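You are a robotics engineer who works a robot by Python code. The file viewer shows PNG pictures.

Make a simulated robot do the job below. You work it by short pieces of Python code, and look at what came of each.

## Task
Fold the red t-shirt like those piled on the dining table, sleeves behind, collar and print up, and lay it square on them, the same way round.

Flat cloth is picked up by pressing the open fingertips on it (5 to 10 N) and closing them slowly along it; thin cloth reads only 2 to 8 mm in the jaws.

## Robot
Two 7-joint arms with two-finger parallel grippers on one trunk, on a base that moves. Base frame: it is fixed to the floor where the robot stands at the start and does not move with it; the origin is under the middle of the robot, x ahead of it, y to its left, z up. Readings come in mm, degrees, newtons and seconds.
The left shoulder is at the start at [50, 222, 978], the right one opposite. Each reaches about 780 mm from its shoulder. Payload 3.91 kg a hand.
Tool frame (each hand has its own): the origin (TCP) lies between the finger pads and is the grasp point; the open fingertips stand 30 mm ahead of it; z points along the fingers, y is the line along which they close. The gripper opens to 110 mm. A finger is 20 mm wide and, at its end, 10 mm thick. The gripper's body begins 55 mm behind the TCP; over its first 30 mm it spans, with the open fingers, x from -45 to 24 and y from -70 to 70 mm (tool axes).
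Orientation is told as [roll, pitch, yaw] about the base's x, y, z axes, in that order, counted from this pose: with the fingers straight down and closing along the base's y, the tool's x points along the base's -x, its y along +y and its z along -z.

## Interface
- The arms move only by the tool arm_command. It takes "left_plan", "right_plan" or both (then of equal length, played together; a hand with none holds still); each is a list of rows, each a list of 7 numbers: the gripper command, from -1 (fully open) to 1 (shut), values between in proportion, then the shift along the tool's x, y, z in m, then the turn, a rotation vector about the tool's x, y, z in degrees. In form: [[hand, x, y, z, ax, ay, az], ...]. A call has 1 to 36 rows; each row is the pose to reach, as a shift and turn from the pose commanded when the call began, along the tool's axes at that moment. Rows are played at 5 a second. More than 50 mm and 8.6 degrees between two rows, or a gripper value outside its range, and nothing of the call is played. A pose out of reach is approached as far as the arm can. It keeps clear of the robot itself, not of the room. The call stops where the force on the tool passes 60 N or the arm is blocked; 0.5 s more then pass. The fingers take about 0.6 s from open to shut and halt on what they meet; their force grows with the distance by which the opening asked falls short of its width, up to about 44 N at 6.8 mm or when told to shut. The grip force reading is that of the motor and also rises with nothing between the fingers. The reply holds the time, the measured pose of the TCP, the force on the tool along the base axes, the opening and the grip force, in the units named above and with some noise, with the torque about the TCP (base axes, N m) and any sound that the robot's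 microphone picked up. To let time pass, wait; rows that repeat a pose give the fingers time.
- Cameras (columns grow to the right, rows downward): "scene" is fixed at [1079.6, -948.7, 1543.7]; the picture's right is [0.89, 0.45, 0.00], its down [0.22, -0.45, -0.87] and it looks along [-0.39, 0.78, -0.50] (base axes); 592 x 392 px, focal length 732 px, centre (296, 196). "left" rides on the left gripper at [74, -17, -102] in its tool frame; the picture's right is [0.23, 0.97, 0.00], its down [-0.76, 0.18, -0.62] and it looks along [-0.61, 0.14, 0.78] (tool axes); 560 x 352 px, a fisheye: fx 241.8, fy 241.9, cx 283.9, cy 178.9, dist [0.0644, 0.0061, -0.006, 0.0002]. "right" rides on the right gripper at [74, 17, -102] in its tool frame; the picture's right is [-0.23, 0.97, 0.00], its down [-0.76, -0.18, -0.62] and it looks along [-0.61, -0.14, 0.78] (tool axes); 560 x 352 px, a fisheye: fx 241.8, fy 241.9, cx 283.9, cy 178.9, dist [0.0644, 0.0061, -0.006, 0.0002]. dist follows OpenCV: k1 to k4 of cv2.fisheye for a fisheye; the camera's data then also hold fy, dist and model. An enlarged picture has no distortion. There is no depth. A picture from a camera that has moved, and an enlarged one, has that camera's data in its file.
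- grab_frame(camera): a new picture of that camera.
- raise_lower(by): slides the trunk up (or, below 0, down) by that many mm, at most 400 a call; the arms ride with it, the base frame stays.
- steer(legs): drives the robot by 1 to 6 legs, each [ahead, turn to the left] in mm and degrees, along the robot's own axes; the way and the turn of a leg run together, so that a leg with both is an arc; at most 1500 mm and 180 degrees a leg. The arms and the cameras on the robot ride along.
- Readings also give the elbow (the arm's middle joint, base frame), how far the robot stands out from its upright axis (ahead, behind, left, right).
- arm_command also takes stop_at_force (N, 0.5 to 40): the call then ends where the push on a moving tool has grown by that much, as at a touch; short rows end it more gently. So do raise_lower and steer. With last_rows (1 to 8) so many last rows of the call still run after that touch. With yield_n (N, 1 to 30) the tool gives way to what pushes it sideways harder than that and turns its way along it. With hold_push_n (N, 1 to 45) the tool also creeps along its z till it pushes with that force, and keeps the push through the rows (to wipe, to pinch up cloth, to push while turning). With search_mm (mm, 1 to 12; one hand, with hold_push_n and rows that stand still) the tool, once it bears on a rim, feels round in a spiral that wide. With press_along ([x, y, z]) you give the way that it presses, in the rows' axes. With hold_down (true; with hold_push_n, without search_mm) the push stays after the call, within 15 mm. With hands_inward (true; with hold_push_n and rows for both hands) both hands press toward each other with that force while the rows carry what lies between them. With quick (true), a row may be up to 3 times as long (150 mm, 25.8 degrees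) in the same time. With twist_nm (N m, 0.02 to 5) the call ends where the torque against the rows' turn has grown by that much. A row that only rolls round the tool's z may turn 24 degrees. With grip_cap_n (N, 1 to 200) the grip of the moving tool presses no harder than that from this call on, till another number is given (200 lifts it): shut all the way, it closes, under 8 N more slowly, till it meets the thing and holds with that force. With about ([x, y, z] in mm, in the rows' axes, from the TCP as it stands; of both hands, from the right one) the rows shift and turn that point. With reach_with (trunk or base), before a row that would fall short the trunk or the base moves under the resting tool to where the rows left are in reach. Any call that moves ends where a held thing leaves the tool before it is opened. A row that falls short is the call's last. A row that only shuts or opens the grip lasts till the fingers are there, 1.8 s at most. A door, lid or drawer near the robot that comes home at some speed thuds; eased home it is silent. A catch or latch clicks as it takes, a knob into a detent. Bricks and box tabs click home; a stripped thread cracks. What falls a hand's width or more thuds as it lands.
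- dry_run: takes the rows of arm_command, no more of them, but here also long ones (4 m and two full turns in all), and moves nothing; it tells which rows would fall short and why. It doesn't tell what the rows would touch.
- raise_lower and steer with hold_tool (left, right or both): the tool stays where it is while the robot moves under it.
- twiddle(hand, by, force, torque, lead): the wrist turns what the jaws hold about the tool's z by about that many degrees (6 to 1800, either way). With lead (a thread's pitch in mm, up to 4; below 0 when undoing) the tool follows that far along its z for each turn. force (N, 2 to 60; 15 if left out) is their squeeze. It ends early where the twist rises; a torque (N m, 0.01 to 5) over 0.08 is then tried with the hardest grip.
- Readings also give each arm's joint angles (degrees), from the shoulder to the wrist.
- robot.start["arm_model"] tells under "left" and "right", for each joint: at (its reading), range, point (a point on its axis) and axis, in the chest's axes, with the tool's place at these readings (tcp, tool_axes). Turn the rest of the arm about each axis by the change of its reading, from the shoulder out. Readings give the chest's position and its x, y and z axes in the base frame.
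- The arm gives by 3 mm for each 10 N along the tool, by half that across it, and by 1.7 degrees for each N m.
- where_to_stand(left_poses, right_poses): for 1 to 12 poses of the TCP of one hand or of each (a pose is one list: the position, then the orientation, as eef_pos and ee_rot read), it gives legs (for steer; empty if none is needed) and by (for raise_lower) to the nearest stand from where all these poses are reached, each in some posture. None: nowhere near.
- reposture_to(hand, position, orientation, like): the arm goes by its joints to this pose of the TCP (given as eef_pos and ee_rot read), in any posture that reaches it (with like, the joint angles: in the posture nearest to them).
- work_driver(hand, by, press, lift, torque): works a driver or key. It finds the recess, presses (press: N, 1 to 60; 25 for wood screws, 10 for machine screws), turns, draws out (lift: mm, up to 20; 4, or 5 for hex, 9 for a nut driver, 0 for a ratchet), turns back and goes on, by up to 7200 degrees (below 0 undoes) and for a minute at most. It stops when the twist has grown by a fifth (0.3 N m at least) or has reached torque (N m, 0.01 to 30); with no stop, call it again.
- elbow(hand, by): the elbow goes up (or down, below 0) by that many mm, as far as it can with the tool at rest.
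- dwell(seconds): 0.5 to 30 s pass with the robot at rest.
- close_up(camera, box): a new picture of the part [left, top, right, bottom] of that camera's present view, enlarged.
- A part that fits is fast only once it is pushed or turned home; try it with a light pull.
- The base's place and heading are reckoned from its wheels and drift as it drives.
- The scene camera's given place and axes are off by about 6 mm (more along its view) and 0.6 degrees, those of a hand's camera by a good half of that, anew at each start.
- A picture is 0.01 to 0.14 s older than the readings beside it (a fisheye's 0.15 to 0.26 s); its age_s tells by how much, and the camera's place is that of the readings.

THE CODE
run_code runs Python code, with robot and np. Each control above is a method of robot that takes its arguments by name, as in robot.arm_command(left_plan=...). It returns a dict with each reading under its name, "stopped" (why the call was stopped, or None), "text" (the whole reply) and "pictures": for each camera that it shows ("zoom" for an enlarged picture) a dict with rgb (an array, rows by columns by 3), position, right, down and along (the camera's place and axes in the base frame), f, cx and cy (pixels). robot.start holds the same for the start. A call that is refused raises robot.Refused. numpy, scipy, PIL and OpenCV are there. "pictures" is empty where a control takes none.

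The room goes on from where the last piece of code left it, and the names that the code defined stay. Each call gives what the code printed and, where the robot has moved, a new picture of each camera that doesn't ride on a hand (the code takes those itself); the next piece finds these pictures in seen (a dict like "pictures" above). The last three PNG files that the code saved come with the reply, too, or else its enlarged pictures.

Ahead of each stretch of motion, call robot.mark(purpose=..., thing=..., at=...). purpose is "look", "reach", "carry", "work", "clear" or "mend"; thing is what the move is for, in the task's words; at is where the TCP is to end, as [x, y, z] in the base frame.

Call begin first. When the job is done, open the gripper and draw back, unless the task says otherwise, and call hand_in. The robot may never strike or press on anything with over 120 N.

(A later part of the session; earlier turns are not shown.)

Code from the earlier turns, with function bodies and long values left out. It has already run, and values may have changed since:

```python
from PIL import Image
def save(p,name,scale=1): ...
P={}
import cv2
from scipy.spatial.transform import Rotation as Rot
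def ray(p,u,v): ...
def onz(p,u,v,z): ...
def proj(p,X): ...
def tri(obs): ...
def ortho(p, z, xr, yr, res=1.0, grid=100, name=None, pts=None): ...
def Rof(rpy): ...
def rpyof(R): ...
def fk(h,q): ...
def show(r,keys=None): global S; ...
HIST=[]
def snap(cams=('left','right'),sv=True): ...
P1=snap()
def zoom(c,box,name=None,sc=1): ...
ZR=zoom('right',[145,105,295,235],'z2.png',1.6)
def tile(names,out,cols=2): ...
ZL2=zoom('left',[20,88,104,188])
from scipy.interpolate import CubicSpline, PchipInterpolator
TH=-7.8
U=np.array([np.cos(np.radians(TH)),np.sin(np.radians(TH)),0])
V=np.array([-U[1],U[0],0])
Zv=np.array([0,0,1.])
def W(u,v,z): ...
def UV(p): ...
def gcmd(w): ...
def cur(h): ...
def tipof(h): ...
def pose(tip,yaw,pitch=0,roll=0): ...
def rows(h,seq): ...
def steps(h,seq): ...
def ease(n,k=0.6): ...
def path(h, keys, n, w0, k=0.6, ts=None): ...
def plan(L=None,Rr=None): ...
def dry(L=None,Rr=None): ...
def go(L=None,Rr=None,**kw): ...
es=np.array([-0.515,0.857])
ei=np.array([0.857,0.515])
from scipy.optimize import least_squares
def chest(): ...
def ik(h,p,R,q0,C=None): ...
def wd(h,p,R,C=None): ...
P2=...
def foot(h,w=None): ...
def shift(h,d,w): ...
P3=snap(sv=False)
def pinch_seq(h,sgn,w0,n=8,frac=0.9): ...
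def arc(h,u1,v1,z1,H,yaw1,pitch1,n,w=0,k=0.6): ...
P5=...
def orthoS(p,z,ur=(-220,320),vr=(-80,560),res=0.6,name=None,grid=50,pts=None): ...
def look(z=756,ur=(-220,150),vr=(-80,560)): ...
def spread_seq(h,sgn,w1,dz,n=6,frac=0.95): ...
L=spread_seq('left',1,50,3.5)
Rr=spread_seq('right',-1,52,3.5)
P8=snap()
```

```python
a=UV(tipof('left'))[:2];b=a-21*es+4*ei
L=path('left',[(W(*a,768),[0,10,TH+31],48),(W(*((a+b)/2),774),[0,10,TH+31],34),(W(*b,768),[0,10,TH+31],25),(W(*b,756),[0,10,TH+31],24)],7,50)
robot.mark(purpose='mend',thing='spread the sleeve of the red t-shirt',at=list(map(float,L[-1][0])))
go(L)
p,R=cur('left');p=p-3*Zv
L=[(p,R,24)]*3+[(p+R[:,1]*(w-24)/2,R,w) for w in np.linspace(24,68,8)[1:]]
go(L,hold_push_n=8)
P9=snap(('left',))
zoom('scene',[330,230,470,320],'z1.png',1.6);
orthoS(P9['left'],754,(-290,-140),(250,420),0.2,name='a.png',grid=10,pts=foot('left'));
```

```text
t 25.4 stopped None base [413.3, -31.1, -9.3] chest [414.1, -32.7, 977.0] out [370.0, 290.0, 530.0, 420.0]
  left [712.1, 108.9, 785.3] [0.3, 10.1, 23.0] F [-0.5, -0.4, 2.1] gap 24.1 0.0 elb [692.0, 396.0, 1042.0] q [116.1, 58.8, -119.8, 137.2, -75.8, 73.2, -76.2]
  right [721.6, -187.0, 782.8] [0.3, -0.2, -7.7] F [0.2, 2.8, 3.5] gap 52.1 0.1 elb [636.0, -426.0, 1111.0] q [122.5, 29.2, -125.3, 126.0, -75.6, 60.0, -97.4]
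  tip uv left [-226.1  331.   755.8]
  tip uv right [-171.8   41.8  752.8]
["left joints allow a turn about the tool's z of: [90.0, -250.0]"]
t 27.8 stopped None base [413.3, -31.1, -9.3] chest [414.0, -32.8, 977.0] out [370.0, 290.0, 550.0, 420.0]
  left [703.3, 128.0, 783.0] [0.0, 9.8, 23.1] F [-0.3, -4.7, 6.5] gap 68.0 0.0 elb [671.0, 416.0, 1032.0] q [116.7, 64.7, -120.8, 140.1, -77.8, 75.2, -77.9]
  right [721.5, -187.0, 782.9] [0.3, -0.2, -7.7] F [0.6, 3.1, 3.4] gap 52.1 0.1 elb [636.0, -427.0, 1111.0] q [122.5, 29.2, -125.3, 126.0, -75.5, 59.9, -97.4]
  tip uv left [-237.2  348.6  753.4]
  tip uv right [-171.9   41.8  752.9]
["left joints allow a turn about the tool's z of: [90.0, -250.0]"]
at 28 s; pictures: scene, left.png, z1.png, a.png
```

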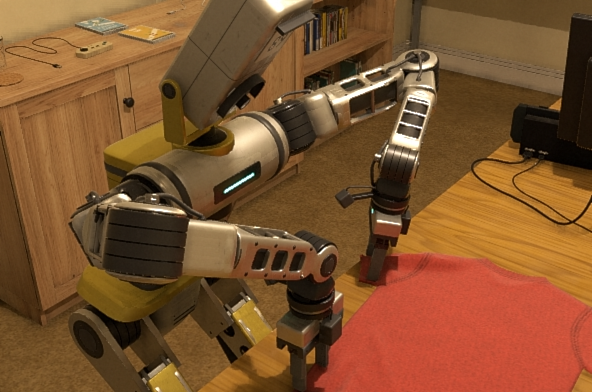

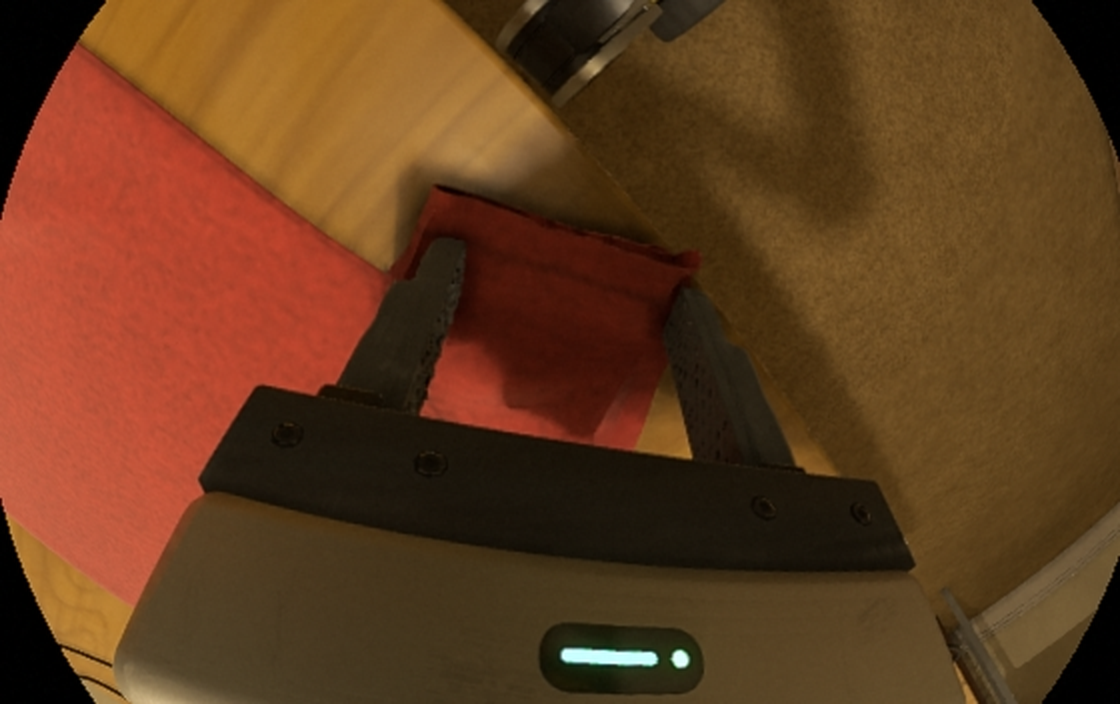

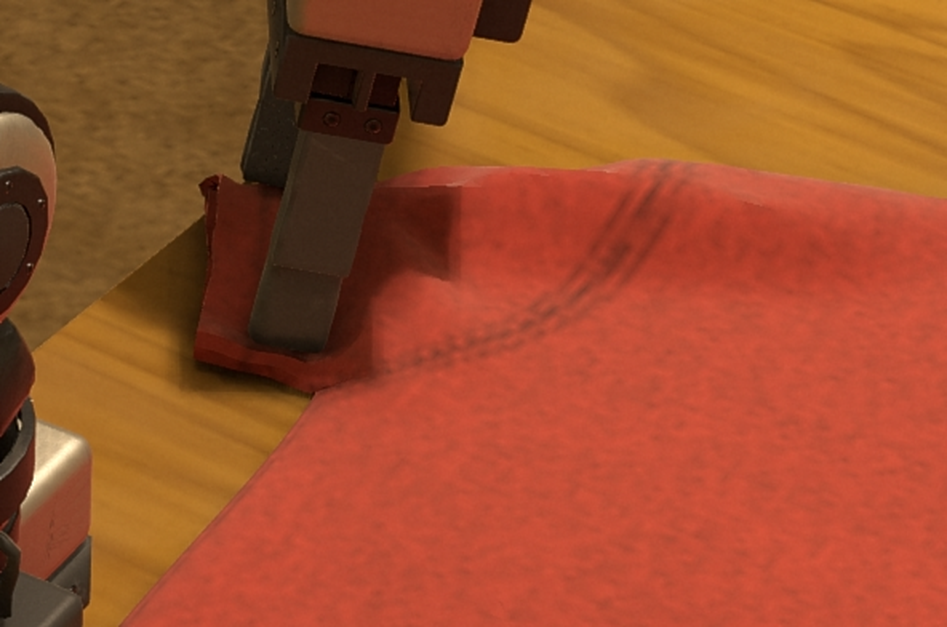

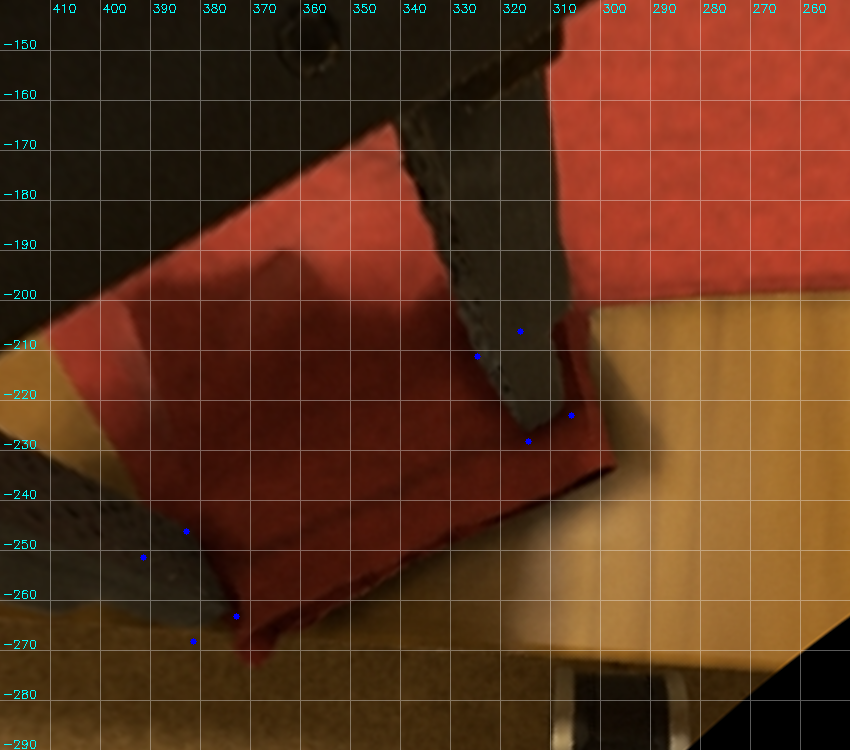

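```python
sc=robot.grab_frame(camera='scene')['pictures']['scene']
orthoS(P['scene'],742,(-320,220),(-20,560),0.9,name='a.png')
orthoS(sc,742,(-320,220),(-20,560),0.9,name='b.png')
tile(['a.png','b.png'],'t1.png')
p=snap(('right',),sv=False)
orthoS(p['right'],753,(-260,50),(-40,360),0.5,name='a.png',grid=20,pts=foot('right'));
```

```text
at 28 s; pictures: b.png, t1.png, a.png
```

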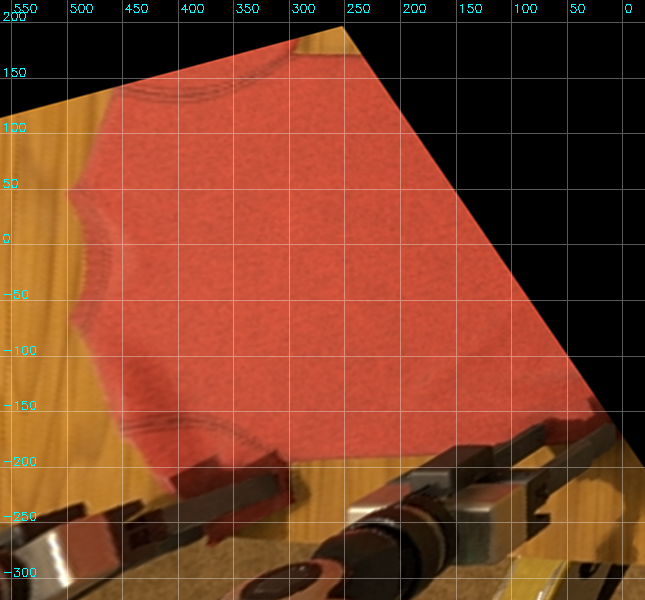

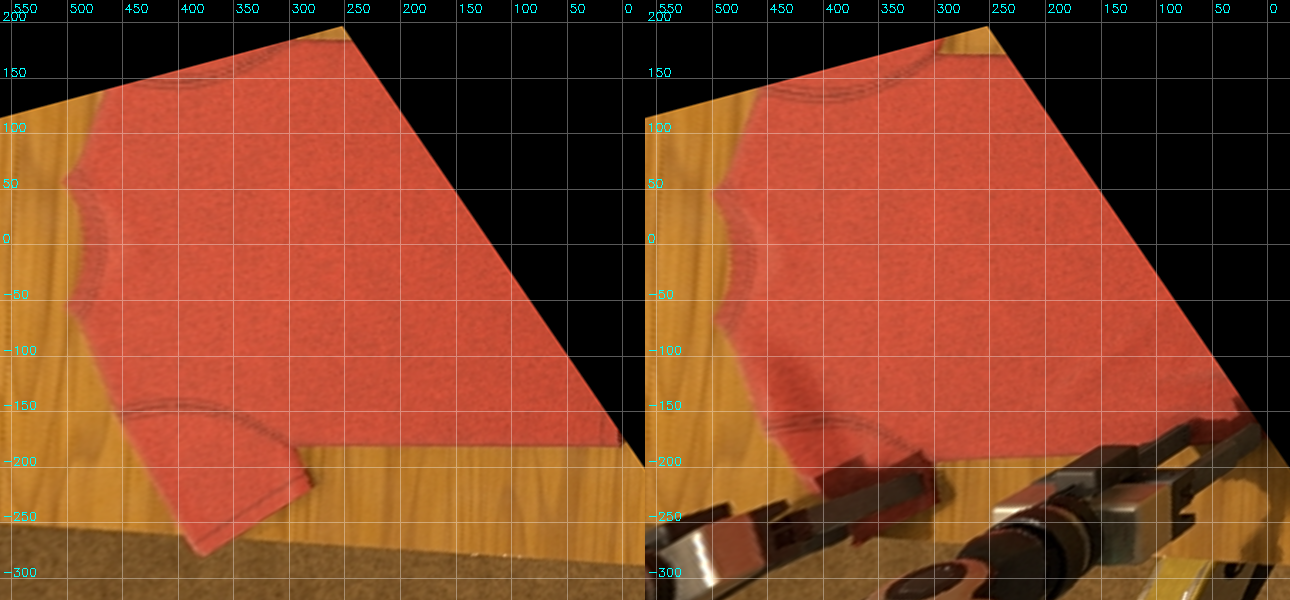

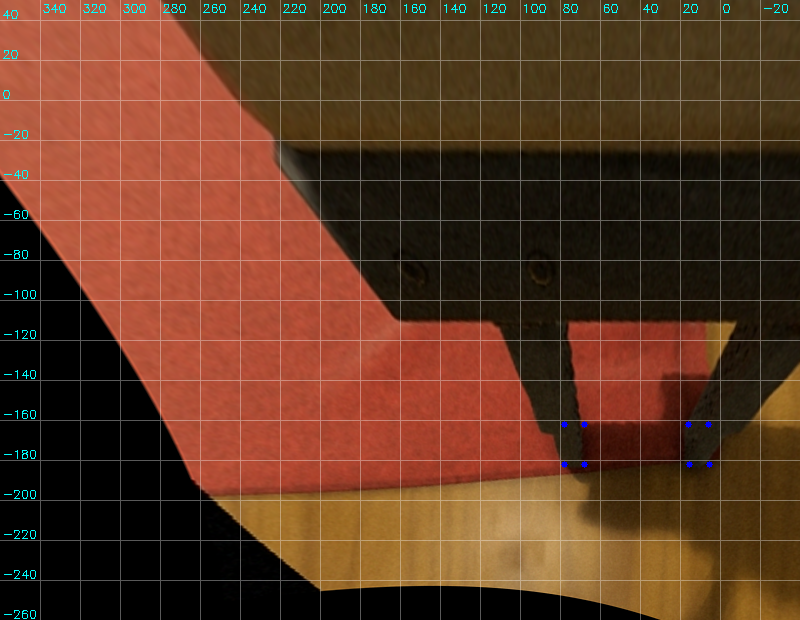

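```python
def hp(im):
    g=im.astype(np.float32).sum(2);b=cv2.GaussianBlur(g,(0,0),7);return cv2.GaussianBlur(g,(0,0),1.2)/np.maximum(b,1)-1
def redmask(im):
    im=cv2.GaussianBlur(im,(0,0),1.5).astype(np.float32)
    return (im[...,0]>1.95*im[...,1])&(im[...,0]>45)&(im[...,2]>0.55*im[...,1])
xr=(640,1160);yr=(-300,280);ZC=752.5
pics={'1L':P1['left'],'1R':P1['right'],'2L':P2['left'],'2R':P2['right'],'3L':P3['left'],'3R':P3['right']}
OR={k:ortho(p,ZC,xr,yr,1.0,grid=0) for k,p in pics.items()}
HP={k:hp(v) for k,v in OR.items()};MK={k:cv2.erode(redmask(v).astype(np.uint8),np.ones((7,7))) for k,v in OR.items()}
M=[];ks=list(pics);hw=20;sr=14
for i,a in enumerate(ks):
  for b in ks[i+1:]:
    if a[1]==b[1] and a[0]!='1': continue
    c=0
    for r0 in range(40,480,16):
      for c0 in range(40,540,16):
        if MK[a][r0-hw:r0+hw,c0-hw:c0+hw].min()==0 or MK[b][r0-hw-4:r0+hw+4,c0-hw-4:c0+hw+4].min()==0: continue
        res=cv2.matchTemplate(HP[b][r0-hw-sr:r0+hw+sr,c0-hw-sr:c0+hw+sr],HP[a][r0-hw:r0+hw,c0-hw:c0+hw],cv2.TM_CCOEFF_NORMED)
        _,mx,_,(x,y)=cv2.minMaxLoc(res)
        if mx<0.42 or x in(0,2*sr) or y in(0,2*sr): continue
        sx=0.5*(res[y,x-1]-res[y,x+1])/(res[y,x-1]-2*mx+res[y,x+1]);sy=0.5*(res[y-1,x]-res[y+1,x])/(res[y-1,x]-2*mx+res[y+1,x])
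        Xa=np.array([xr[1]-r0,yr[1]-c0,ZC]);Xb=np.array([xr[1]-(r0+y+sy-sr),yr[1]-(c0+x+sx-sr),ZC])
        M.append((a,b,proj(pics[a],Xa),proj(pics[b],Xb),Xb-Xa));c+=1
    d=[m[4] for m in M if m[0]==a and m[1]==b]
    print(a,b,c,np.round(np.median(d,0),1) if d else '',np.round(np.std(d,0),1) if d else '')
```

```text
1L 1R 298 [-7.6 -2.9  0. ] [1.4 0.7 0. ]
1L 2L 83 [-5.3  1.4  0. ] [0.4 0.5 0. ]
1L 2R 39 [-8.8 -5.8  0. ] [1.6 1.  0. ]
1L 3L 78 [-6.7  2.6  0. ] [1.3 0.5 0. ]
1L 3R 32 [-7.8 -5.1  0. ] [1.2 0.9 0. ]
1R 2L 60 [2.  4.1 0. ] [0.5 0.6 0. ]
1R 2R 32 [-1.3 -2.8  0. ] [1.1 0.9 0. ]
1R 3L 54 [1. 5. 0.] [0.5 0.5 0. ]
1R 3R 30 [-0.8 -2.4  0. ] [1.  0.9 0. ]
2L 2R 19 [-3.  -6.5  0. ] [0.7 0.2 0. ]
2L 3R 17 [-2.5 -5.9  0. ] [0.7 0.2 0. ]
2R 3L 19 [2.7 7.3 0. ] [0.5 0.3 0. ]
3L 3R 16 [-2.1 -6.7  0. ] [0.5 0.2 0. ]
at 28 s; pictures: none, as the robot has not moved
```

```python
NOM={'left':dict(pos=np.array([74,-17,-102.])),'right':dict(pos=np.array([74,17,-102.]))}
def corr(p,x):
    # x: shift (mm) and turn (deg) in the camera's own axes
    A=np.array([p['right'],p['down'],p['along']]).T
    q=dict(p);q['position']=np.array(p['position'])+A@x[:3]
    B=A@Rot.from_rotvec(x[3:6],degrees=True).as_matrix()
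    q['right'],q['down'],q['along']=B.T
    return q
def camray(p,uv):
    o,d=ray(p,*uv);A=np.array([p['right'],p['down'],p['along']]).T;return np.linalg.solve(A,d)
MM=[(a,b,camray(pics[a],ua),camray(pics[b],ub)) for a,b,ua,ub,_ in M]
groups={}
for a,b,da,db in MM: groups.setdefault((a,b),[]).append(np.r_[da,db])
groups={k:np.array(v) for k,v in groups.items()}
def hit(q,D,z):
    A=np.array([q['right'],q['down'],q['along']]);d=D@A;o=q['position']
    return o+d*((z-o[2])/d[:,2:3])
def resid(x,zfix=True):
    cs={k:corr(p,x[:6] if k[1]=='L' else x[6:12]) for k,p in pics.items()}
    z=ZC+x[12];out=[]
    for (a,b),g in groups.items():
        out.append(((hit(cs[a],g[:,:3],z)-hit(cs[b],g[:,3:],z))[:,:2]).ravel()/np.sqrt(len(g))*2)
    pri=np.r_[x[:3]/2.5,x[3:6]/0.3,x[6:9]/2.5,x[9:12]/0.3,x[12]/1.0]
    return np.r_[np.concatenate(out),pri]
s=least_squares(resid,np.zeros(13));print(np.round(s.x,2),s.cost,0.5*np.sum(resid(np.zeros(13))**2))
CAL={'left':s.x[:6],'right':s.x[6:12]}
cs={k:corr(p,s.x[:6] if k[1]=='L' else s.x[6:12]) for k,p in pics.items()}
for (a,b),g in groups.items():
    d=hit(cs[a],g[:,:3],ZC+s.x[12])-hit(cs[b],g[:,3:],ZC+s.x[12]);print(a,b,np.round(d.mean(0)[:2],1),np.round(d.std(0)[:2],1))
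def marks(z,pts,name,sc=1.0):
    im=np.asarray(z['rgb']).astype(np.uint8).copy()
    for col,pp in pts:
        for q in pp: cv2.circle(im,tuple(int(round(t)) for t in q),2,col,-1)
    Image.fromarray(im).save(name)
zl=zoom('left',[190,90,390,210]);zr=zoom('right',[200,90,380,200])
marks(zl,[((0,0,255),proj(zl,foot('left'))),((0,255,0),proj(corr(zl,CAL['left']),foot('left')))],'a.png')
marks(zr,[((0,0,255),proj(zr,foot('right'))),((0,255,0),proj(corr(zr,CAL['right']),foot('right')))],'b.png')
tile(['a.png','b.png'],'t1.png')
```

```text
[-0.98  0.8  -2.61  0.29  0.04 -0.1  -0.03  1.82 -1.45 -0.38 -0.03  0.1
 -0.68] 19.916077118048047 1267.4075497684037
1L 1R [0. 0.] [0.8 0.7]
1L 2L [-0.6  0.5] [0.5 0.3]
1L 2R [0.6 0.4] [0.3 0.3]
1L 3L [ 0.6 -0.6] [0.4 0.2]
1L 3R [-0.5 -0.3] [0.3 0.3]
1R 2L [-0.4  0.5] [0.3 0.3]
1R 2R [0.3 0.4] [0.3 0.4]
1R 3L [ 0.4 -0.4] [0.4 0.3]
1R 3R [-0.4 -0.2] [0.3 0.3]
2L 2R [0.5 0.1] [0.3 0.2]
2L 3R [-0.2 -0.8] [0.2 0.2]
2R 3L [-0.2 -0.7] [0.1 0.3]
3L 3R [-0.6 -0.1] [0.2 0.3]
at 28 s; pictures: a.png, b.png, t1.png
```

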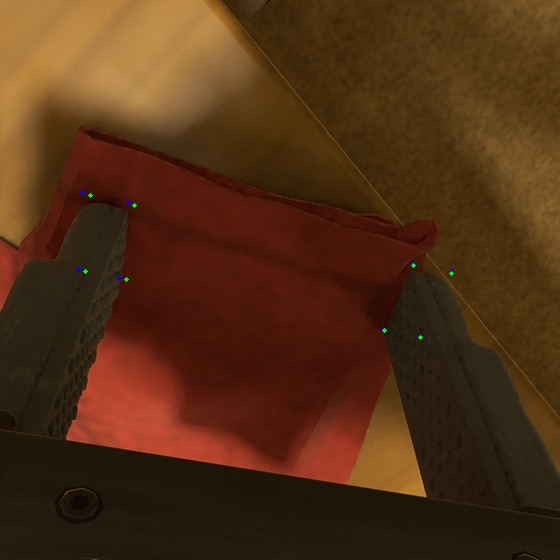

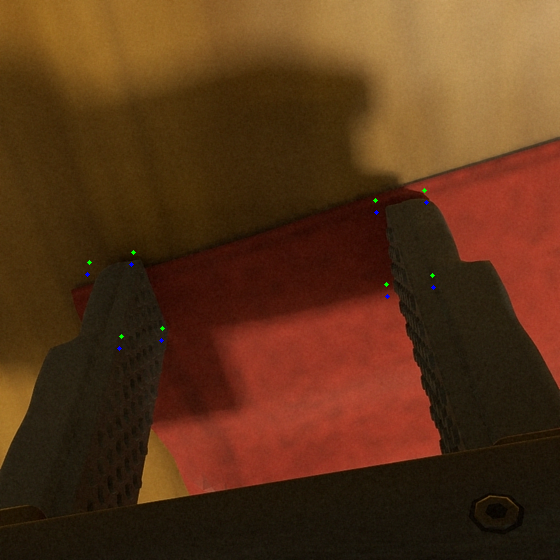

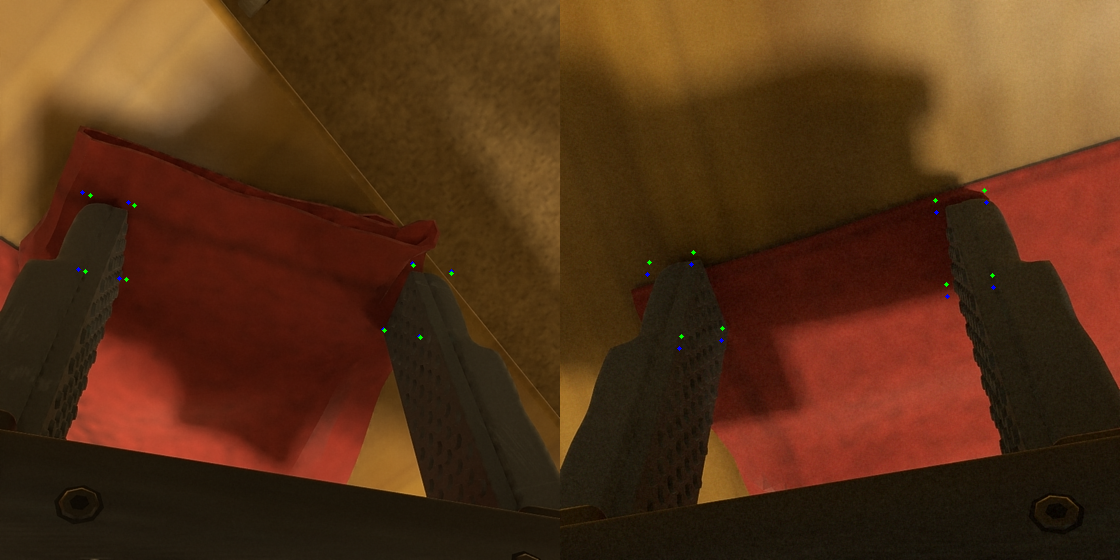

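```python
def snap(cams=('left','right'),sv=True):
    d={}
    for c in cams:
        p=robot.grab_frame(camera=c)['pictures'][c]
        d[c]=corr(p,CAL[c]) if c in CAL else p
        if sv: save(d[c],c+'.png',2)
    HIST.append(d);return d
def zoom(c,box,name=None,sc=1):
    z=robot.close_up(camera=c,box=list(box))['pictures']['zoom']
    if name: save(z,name,sc)
    return corr(z,CAL[c]) if c in CAL else z
cl=lambda p:corr(p,CAL['left']);cr=lambda p:corr(p,CAL['right'])
print('car wheel',UV(tri([(cl(P1['left']),62,128.5),(cr(P1['right']),230,173.5),(cr(P5['right']),55,254.5)])[0]))
print('window',UV(tri([(cl(P1['left']),55.5,141),(cr(P1['right']),218,192),(cr(P5['right']),51,289)])[0]))
orthoS(cl(ZL2),784,(-100,200),(-350,-50),0.5,name='a.png',grid=20)
orthoS(cr(ZR),784,(-100,200),(-350,-50),0.5,name='b.png',grid=20)
tile(['a.png','b.png'],'t1.png')
orthoS(cl(P1['left']),752.5,(-300,260),(-40,540),0.6,name='o1.png',grid=20)
p=snap(sv=False)
orthoS(p['left'],754,(-290,-140),(250,420),0.3,name='a.png',grid=10,pts=foot('left'));
orthoS(p['right'],753,(-240,-90),(-30,140),0.3,name='b.png',grid=10,pts=foot('right'));
tile(['a.png','b.png'],'t2.png')
for n in('t1.png','o1.png','t2.png'): Image.open(n).save(n)
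```

```text
car wheel [  10.86588597 -186.9867044   782.53475362]
window [  52.70699965 -230.58493352  779.38629985]
at 28 s; pictures: t1.png, o1.png, t2.png
```

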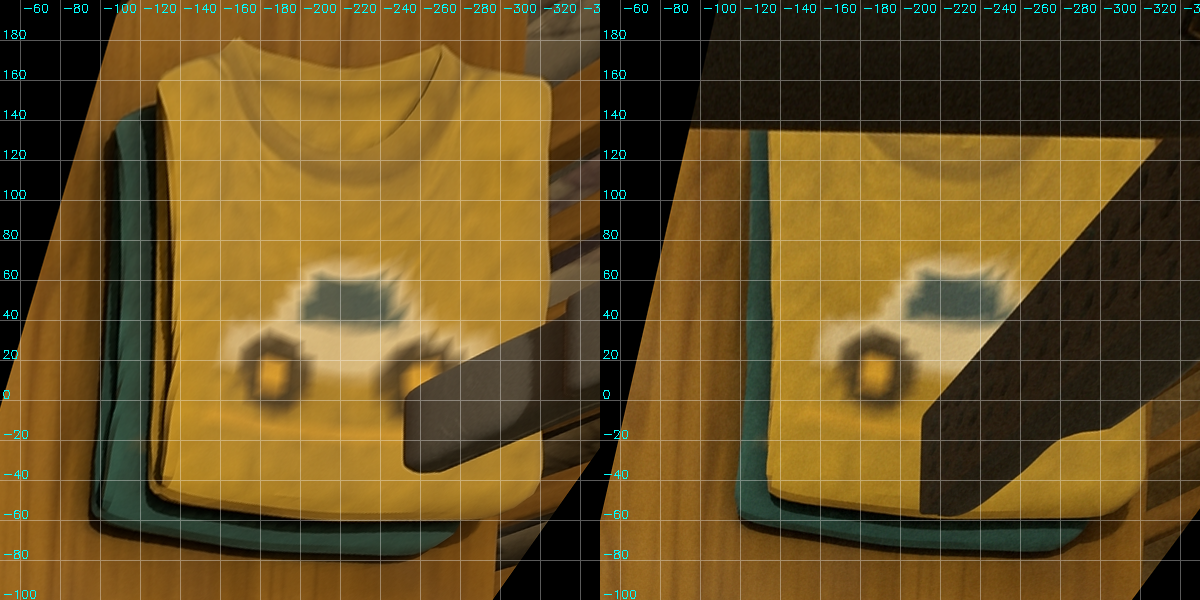

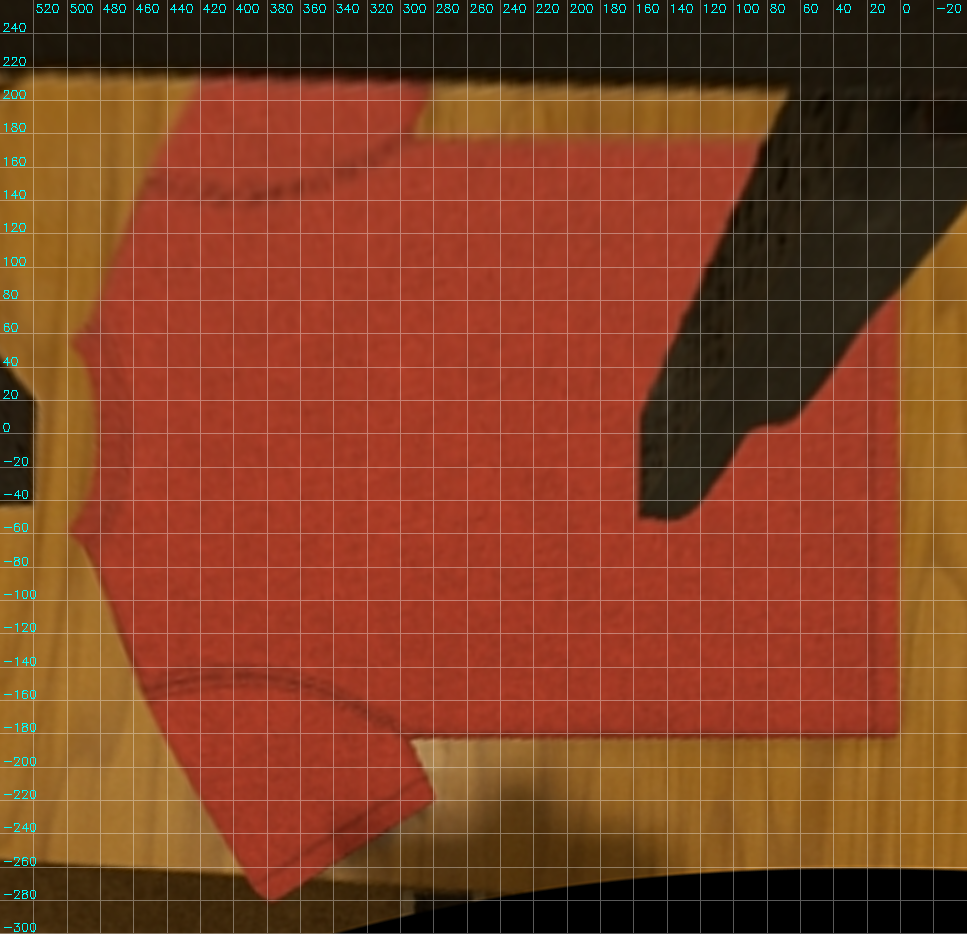

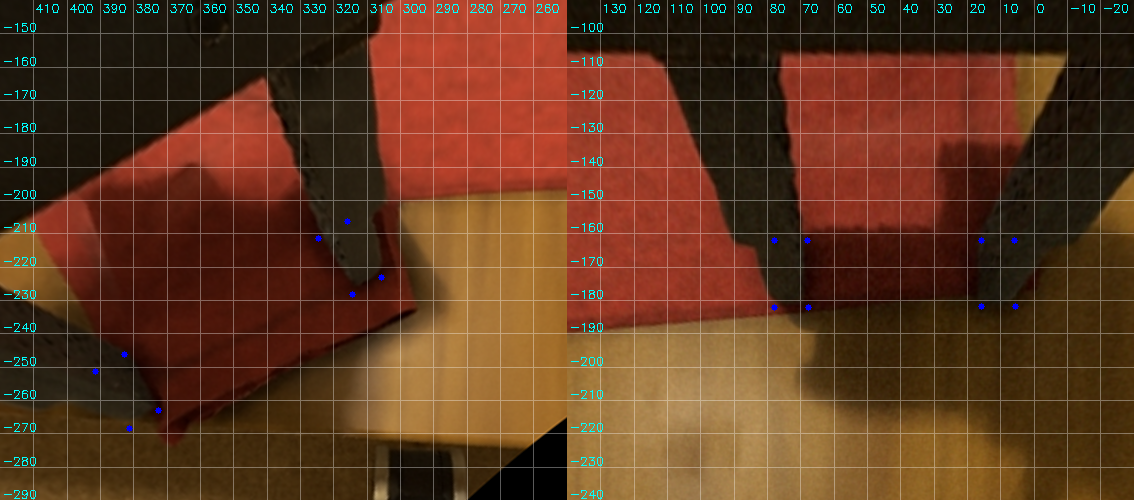

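```python
def ori(yaw,pitch=0,lean=0):
    # yaw against the shirt's axes; lean>0 puts the wrist farther from the robot (about v)
    return Rot.from_rotvec(V*np.radians(lean)).as_matrix()@Rof([0,pitch,TH+yaw])
def path2(h,keys,n,w0,k=0.6,ts=None):
    # keys: (tip,R,opening)
    p0,Rc=cur(h);tips=[tipof(h)]+[np.array(a,float) for a,b,c in keys];Rs=[Rc]+[b for a,b,c in keys];ws=[w0]+[c for a,b,c in keys]
    rv=[np.zeros(3)]+[Rot.from_matrix(R@Rc.T).as_rotvec(degrees=True) for R in Rs[1:]]
    K=np.c_[np.array(tips),np.array(rv),np.array(ws,float)]
    if ts is None:
        d=np.linalg.norm(np.diff(K[:,:3],axis=0),axis=1)+2*np.linalg.norm(np.diff(K[:,3:6],axis=0),axis=1)+1e-3
        ts=np.r_[0,np.cumsum(d)]/d.sum()
    f=PchipInterpolator(ts,K) if len(K)>2 else (lambda t:K[0]+(K[1]-K[0])*t)
    seq=[]
    for t in ease(n,k):
        q=f(min(t,1));R=Rot.from_rotvec(q[3:6],degrees=True).as_matrix()@Rc;seq.append((q[:3]-30*R[:,2],R,q[6]))
    return seq
def pose2(tip,R,w=0): return (np.asarray(tip,float)-30*R[:,2],R,w)
gl=np.array([-233.3,345.7]);gr=np.array([-157.,19.])
a=UV(tipof('left'))[:2];b=UV(tipof('right'))[:2]
ts=[0,0.17,0.8,1]
L=path2('left',[(W(*a,772),ori(36,9),66),(W(*gl,775),ori(105,-10),30),(W(*gl,762),ori(116,-12),28)],15,68,0.3,ts)
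Rr=path2('right',[(W(*b,768),ori(-5),50),(W(*gr,770),ori(-75),30),(W(*gr,760),ori(-86),28)],15,52,0.3,ts)
print(steps('left',L),steps('right',Rr),[int(wd('left',p,R)) for p,R,w in L])
Lx=L+[pose2(W(*gl,753),ori(116,-12)),pose2(W(-110,352,840),ori(90,-6,12)),pose2(W(0,356,760),ori(64,0,25))]
Rx=Rr+[pose2(W(*gr,753),ori(-86)),pose2(W(-100,19,790),ori(-88,0,20)),pose2(W(-55,19,760),ori(-90,0,38))]
print(robot.dry_run(**plan(Lx,Rx))['text'])
```

```text
(np.float64(7.4), np.float64(11.1)) (np.float64(6.0), np.float64(10.8)) [236, 234, 232, 229, 225, 220, 216, 215, 217, 221, 226, 230, 233, 236, 238]
every row is in reach
at 28 s; pictures: scene
```

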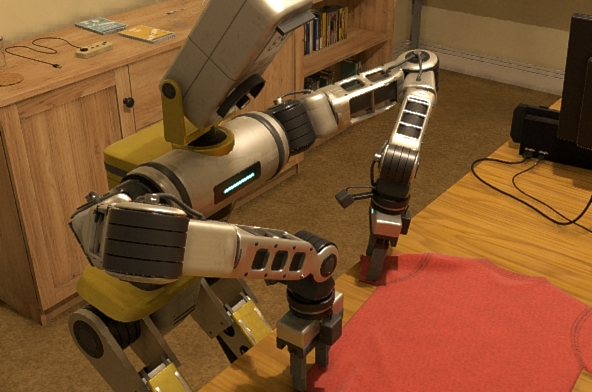

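```python
ts=[0,0.15,0.5,0.85,1]
L=path2('left',[(W(*a,771),ori(38,9),66),(W(*((a+gl)/2),777),ori(74,0,7),44),(W(*gl,773),ori(109,-10),30),(W(*gl,762),ori(116,-12),28)],17,68,0.25,ts)
Rr=path2('right',[(W(*b,767),ori(-7),50),(W(*((b+gr)/2),773),ori(-43),40),(W(*gr,769),ori(-79),30),(W(*gr,760),ori(-86),28)],17,52,0.25,ts)
print(steps('left',L),steps('right',Rr),[int(wd('left',p,R)) for p,R,w in L])
t=robot.dry_run(**plan(L,Rr))['text'];print(t)
def near(z=753.5,res=0.25,half=70):
    p=snap(sv=True)
    for h,n in(('left','a.png'),('right','b.png')):
        c=UV(tipof(h));c=np.round(c/10)*10
        orthoS(p[h],z,(c[0]-half,c[0]+half),(c[1]-half,c[1]+half),res,name=n,grid=10 if half<100 else 20,pts=foot(h))
    tile(['a.png','b.png'],'t1.png')
    for h in('left','right'): save(p[h],h+'.png',2)
    tile(['a.png','b.png'],'t1.png')
    return p
if 'short' not in t and max(steps('left',L)[1],steps('right',Rr)[1])<8.6:
    robot.mark(purpose='reach',thing='edge of the near sleeve and hem corner of the red t-shirt',at=list(map(float,L[-1][0])))
    go(L,Rr);P10=near()
```

```text
(np.float64(6.9), np.float64(7.9)) (np.float64(5.5), np.float64(7.6)) [235, 233, 232, 230, 230, 231, 232, 234, 235, 233, 229, 227, 228, 230, 233, 236, 238]
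every row is in reach
t 31.7 stopped None base [413.3, -31.1, -9.3] chest [414.3, -32.8, 977.0] out [400.0, 290.0, 490.0, 440.0]
  left [704.0, 117.5, 788.7] [0.2, -12.4, 108.0] F [-0.2, -2.1, 0.3] gap 28.1 0.1 elb [721.0, 345.0, 1086.0] q [122.4, 45.2, -124.7, 139.6, -77.5, 78.1, 21.7]
  right [733.6, -211.8, 789.2] [-0.2, -0.4, -94.2] F [-2.1, -0.8, 3.0] gap 28.1 0.0 elb [623.0, -440.0, 1114.0] q [124.5, 32.6, -127.6, 124.0, -73.4, 61.4, -17.5]
  tip uv left [-233.6  346.7  759.4]
  tip uv right [-156.8   18.5  759.2]
["left joints allow a turn about the tool's z of: [190.0, -150.0]", "right joints allow a turn about the tool's z of: [200.0, -150.0]"]
at 32 s; pictures: scene, left.png, right.png, t1.png
```

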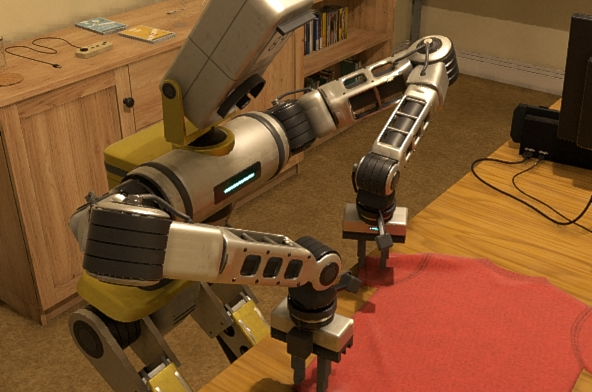

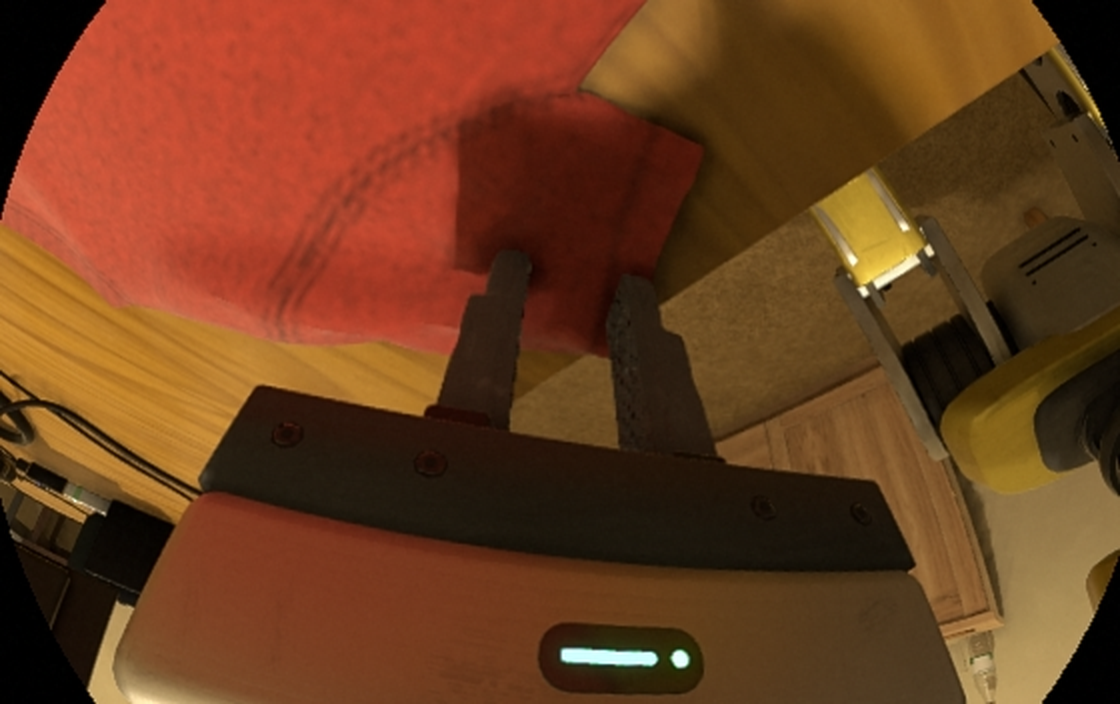

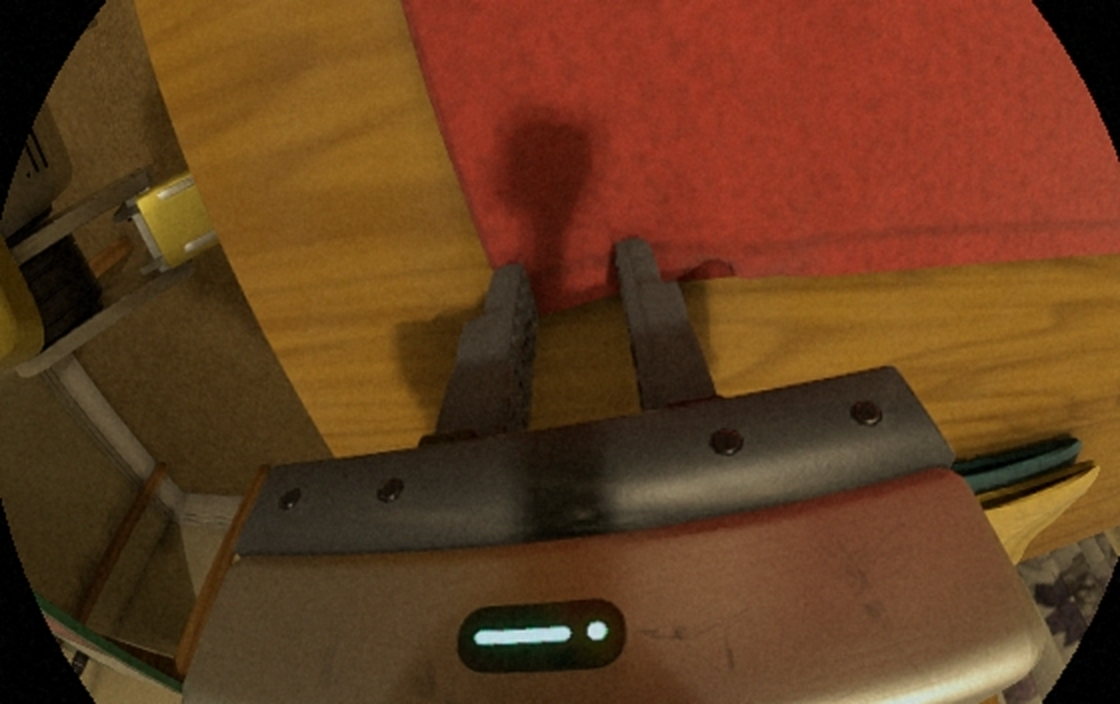

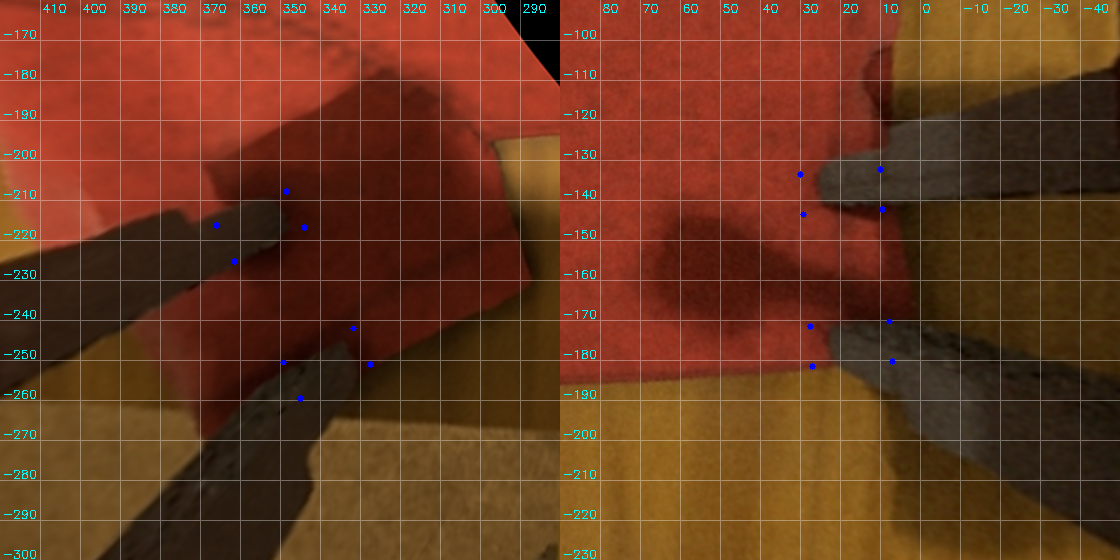

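```python
def press_seq(h,d,w,ztip,n=4):
    p,R=cur(h);dz=ztip-tipof(h)[2]
    return [(p+f*(np.asarray(d,float)+dz*Zv),R,w) for f in [0.6]+[1.0]*(n-1)]
robot.mark(purpose='work',thing='pinch the near edge of the red t-shirt',at=list(map(float,W(*gl,783))))
r=go(press_seq('left',-1*U,28,752),press_seq('right',3*V-1*U,28,751),hold_push_n=8.5)
r=go(pinch_seq('left',-1,28,6),pinch_seq('right',1,28,6),hold_push_n=8.5)
P11=snap()
zoom('left',[230,90,340,180],'a.png');zoom('right',[230,90,340,180],'b.png');tile(['a.png','b.png'],'t1.png')
```

```text
t 33.0 stopped None base [413.3, -31.1, -9.3] chest [413.7, -32.8, 977.0] out [400.0, 290.0, 490.0, 440.0]
  left [703.2, 117.8, 783.2] [0.0, -12.4, 108.0] F [-1.6, -0.2, 10.9] gap 28.1 0.0 elb [724.0, 344.0, 1083.0] q [121.4, 45.1, -125.1, 139.8, -79.0, 77.6, 22.3]
  right [732.0, -208.5, 782.8] [-0.1, -0.4, -94.1] F [0.7, -2.7, 7.7] gap 28.1 0.1 elb [627.0, -437.0, 1112.0] q [123.6, 31.7, -127.9, 124.3, -74.6, 60.5, -16.2]
  tip uv left [-234.3  346.9  753.9]
  tip uv right [-158.8   21.5  752.8]
["left joints allow a turn about the tool's z of: [190.0, -150.0]", "right joints allow a turn about the tool's z of: [200.0, -160.0]"]
t 39.3 stopped None base [413.3, -31.1, -9.3] chest [413.4, -32.8, 977.1] out [410.0, 290.0, 500.0, 440.0]
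  left [712.4, 121.1, 783.1] [0.3, -12.0, 107.8] F [-1.5, -3.1, 10.8] gap 4.6 9.4 elb [721.0, 350.0, 1080.0] q [121.2, 46.5, -125.4, 138.3, -79.3, 78.1, 19.5]
  right [742.5, -208.6, 782.8] [0.1, -0.1, -94.0] F [-2.2, 0.3, 7.8] gap 2.3 10.5 elb [630.0, -436.0, 1109.0] q [122.7, 31.4, -127.6, 122.0, -74.3, 60.8, -18.0]
  tip uv left [-225.7  351.2  753.8]
  tip uv right [-148.2   23.   752.8]
["left joints allow a turn about the tool's z of: [190.0, -150.0]", "right joints allow a turn about the tool's z of: [200.0, -150.0]"]
at 39 s; pictures: scene, a.png, b.png, t1.png
```

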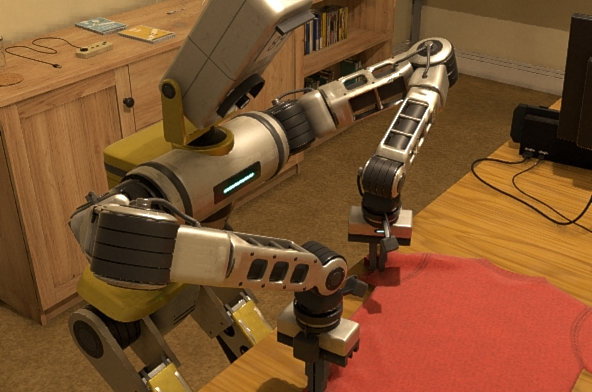

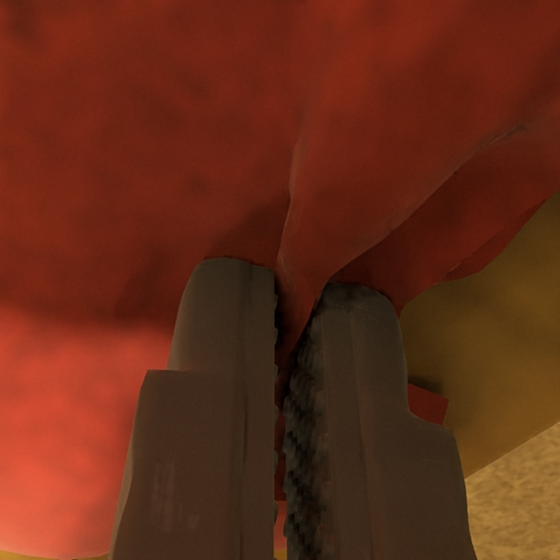

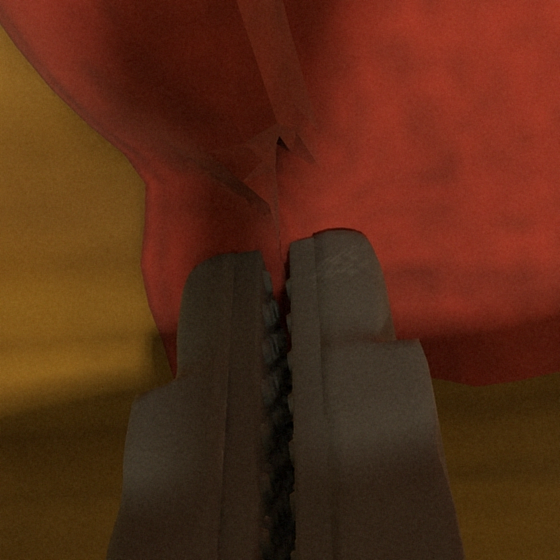

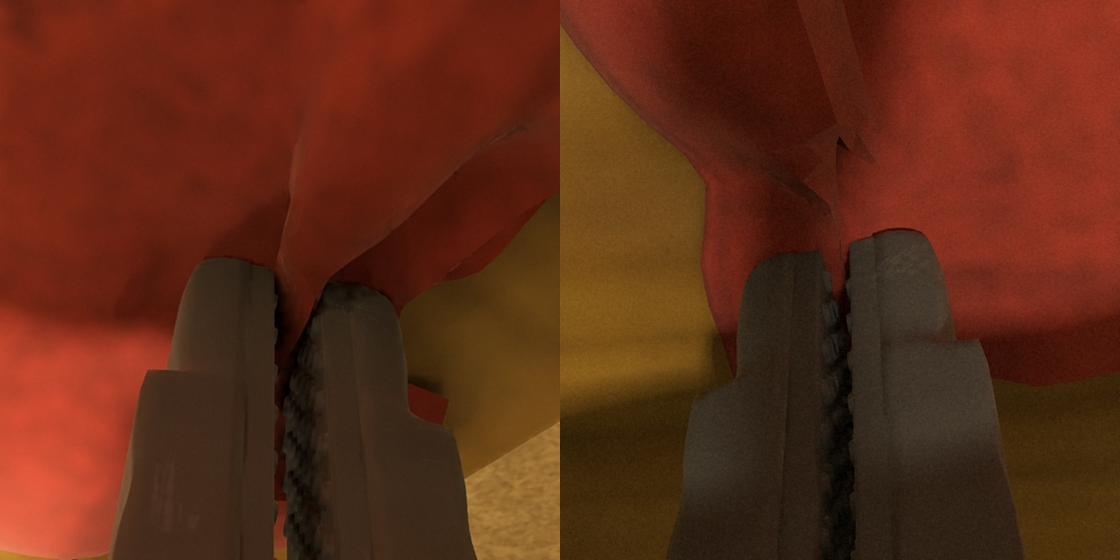

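```python
def arc2(h,u1,v1,z1,H,o0,o1,n,w=0,k=0.5):
    a=UV(tipof(h));seq=[];o0=np.array(o0,float);o1=np.array(o1,float)
    for t in ease(n,k):
        th=np.pi*t;s=(1-np.cos(th))/2
        u=a[0]+(u1-a[0])*s;v=a[1]+(v1-a[1])*s;z=a[2]+(z1-a[2])*s+H*np.sin(th)
        m=0.5*s+0.5*t
        seq.append(pose2(W(u,v,z),ori(*(o0+(o1-o0)*m)),w))
    return seq
L=arc2('left',-32,356,782,72,(116,-12,0),(68,0,25),14)
Rr=arc2('right',-72,22,771,26,(-86,0,0),(-90,0,36),14)
t=robot.dry_run(**plan(L,Rr))['text'];print(t,steps('left',L),steps('right',Rr))
if 'short' not in t:
    robot.mark(purpose='work',thing='fold near side of the red t-shirt',at=list(map(float,L[-1][0])))
    go(L,Rr);P12=look()
```

```text
every row is in reach (np.float64(29.4), np.float64(6.5)) (np.float64(13.3), np.float64(4.2))
t 42.5 stopped None base [413.3, -31.1, -9.3] chest [414.3, -32.7, 976.8] out [620.0, 290.0, 430.0, 360.0]
  left [916.7, 105.4, 805.0] [23.3, 8.9, 62.6] F [-3.2, -0.8, 1.4] gap 4.3 8.1 elb [776.0, 275.0, 1028.0] q [103.0, 31.5, -113.6, 69.6, -59.1, 99.0, -76.2]
  right [836.4, -222.7, 791.2] [-36.2, -0.1, -97.6] F [0.4, -0.3, 2.4] gap 2.0 9.8 elb [703.0, -365.0, 1027.0] q [102.0, 14.9, -121.0, 62.6, -43.7, 100.6, -52.5]
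  tip uv left [-30.9 357.8 777.8]
  tip uv right [-71.1  21.8 767. ]
["left joints allow a turn about the tool's z of: [100.0, -260.0]", "right joints allow a turn about the tool's z of: [230.0, -130.0]"]
at 43 s; pictures: scene, left.png, right.png, t1.png
```

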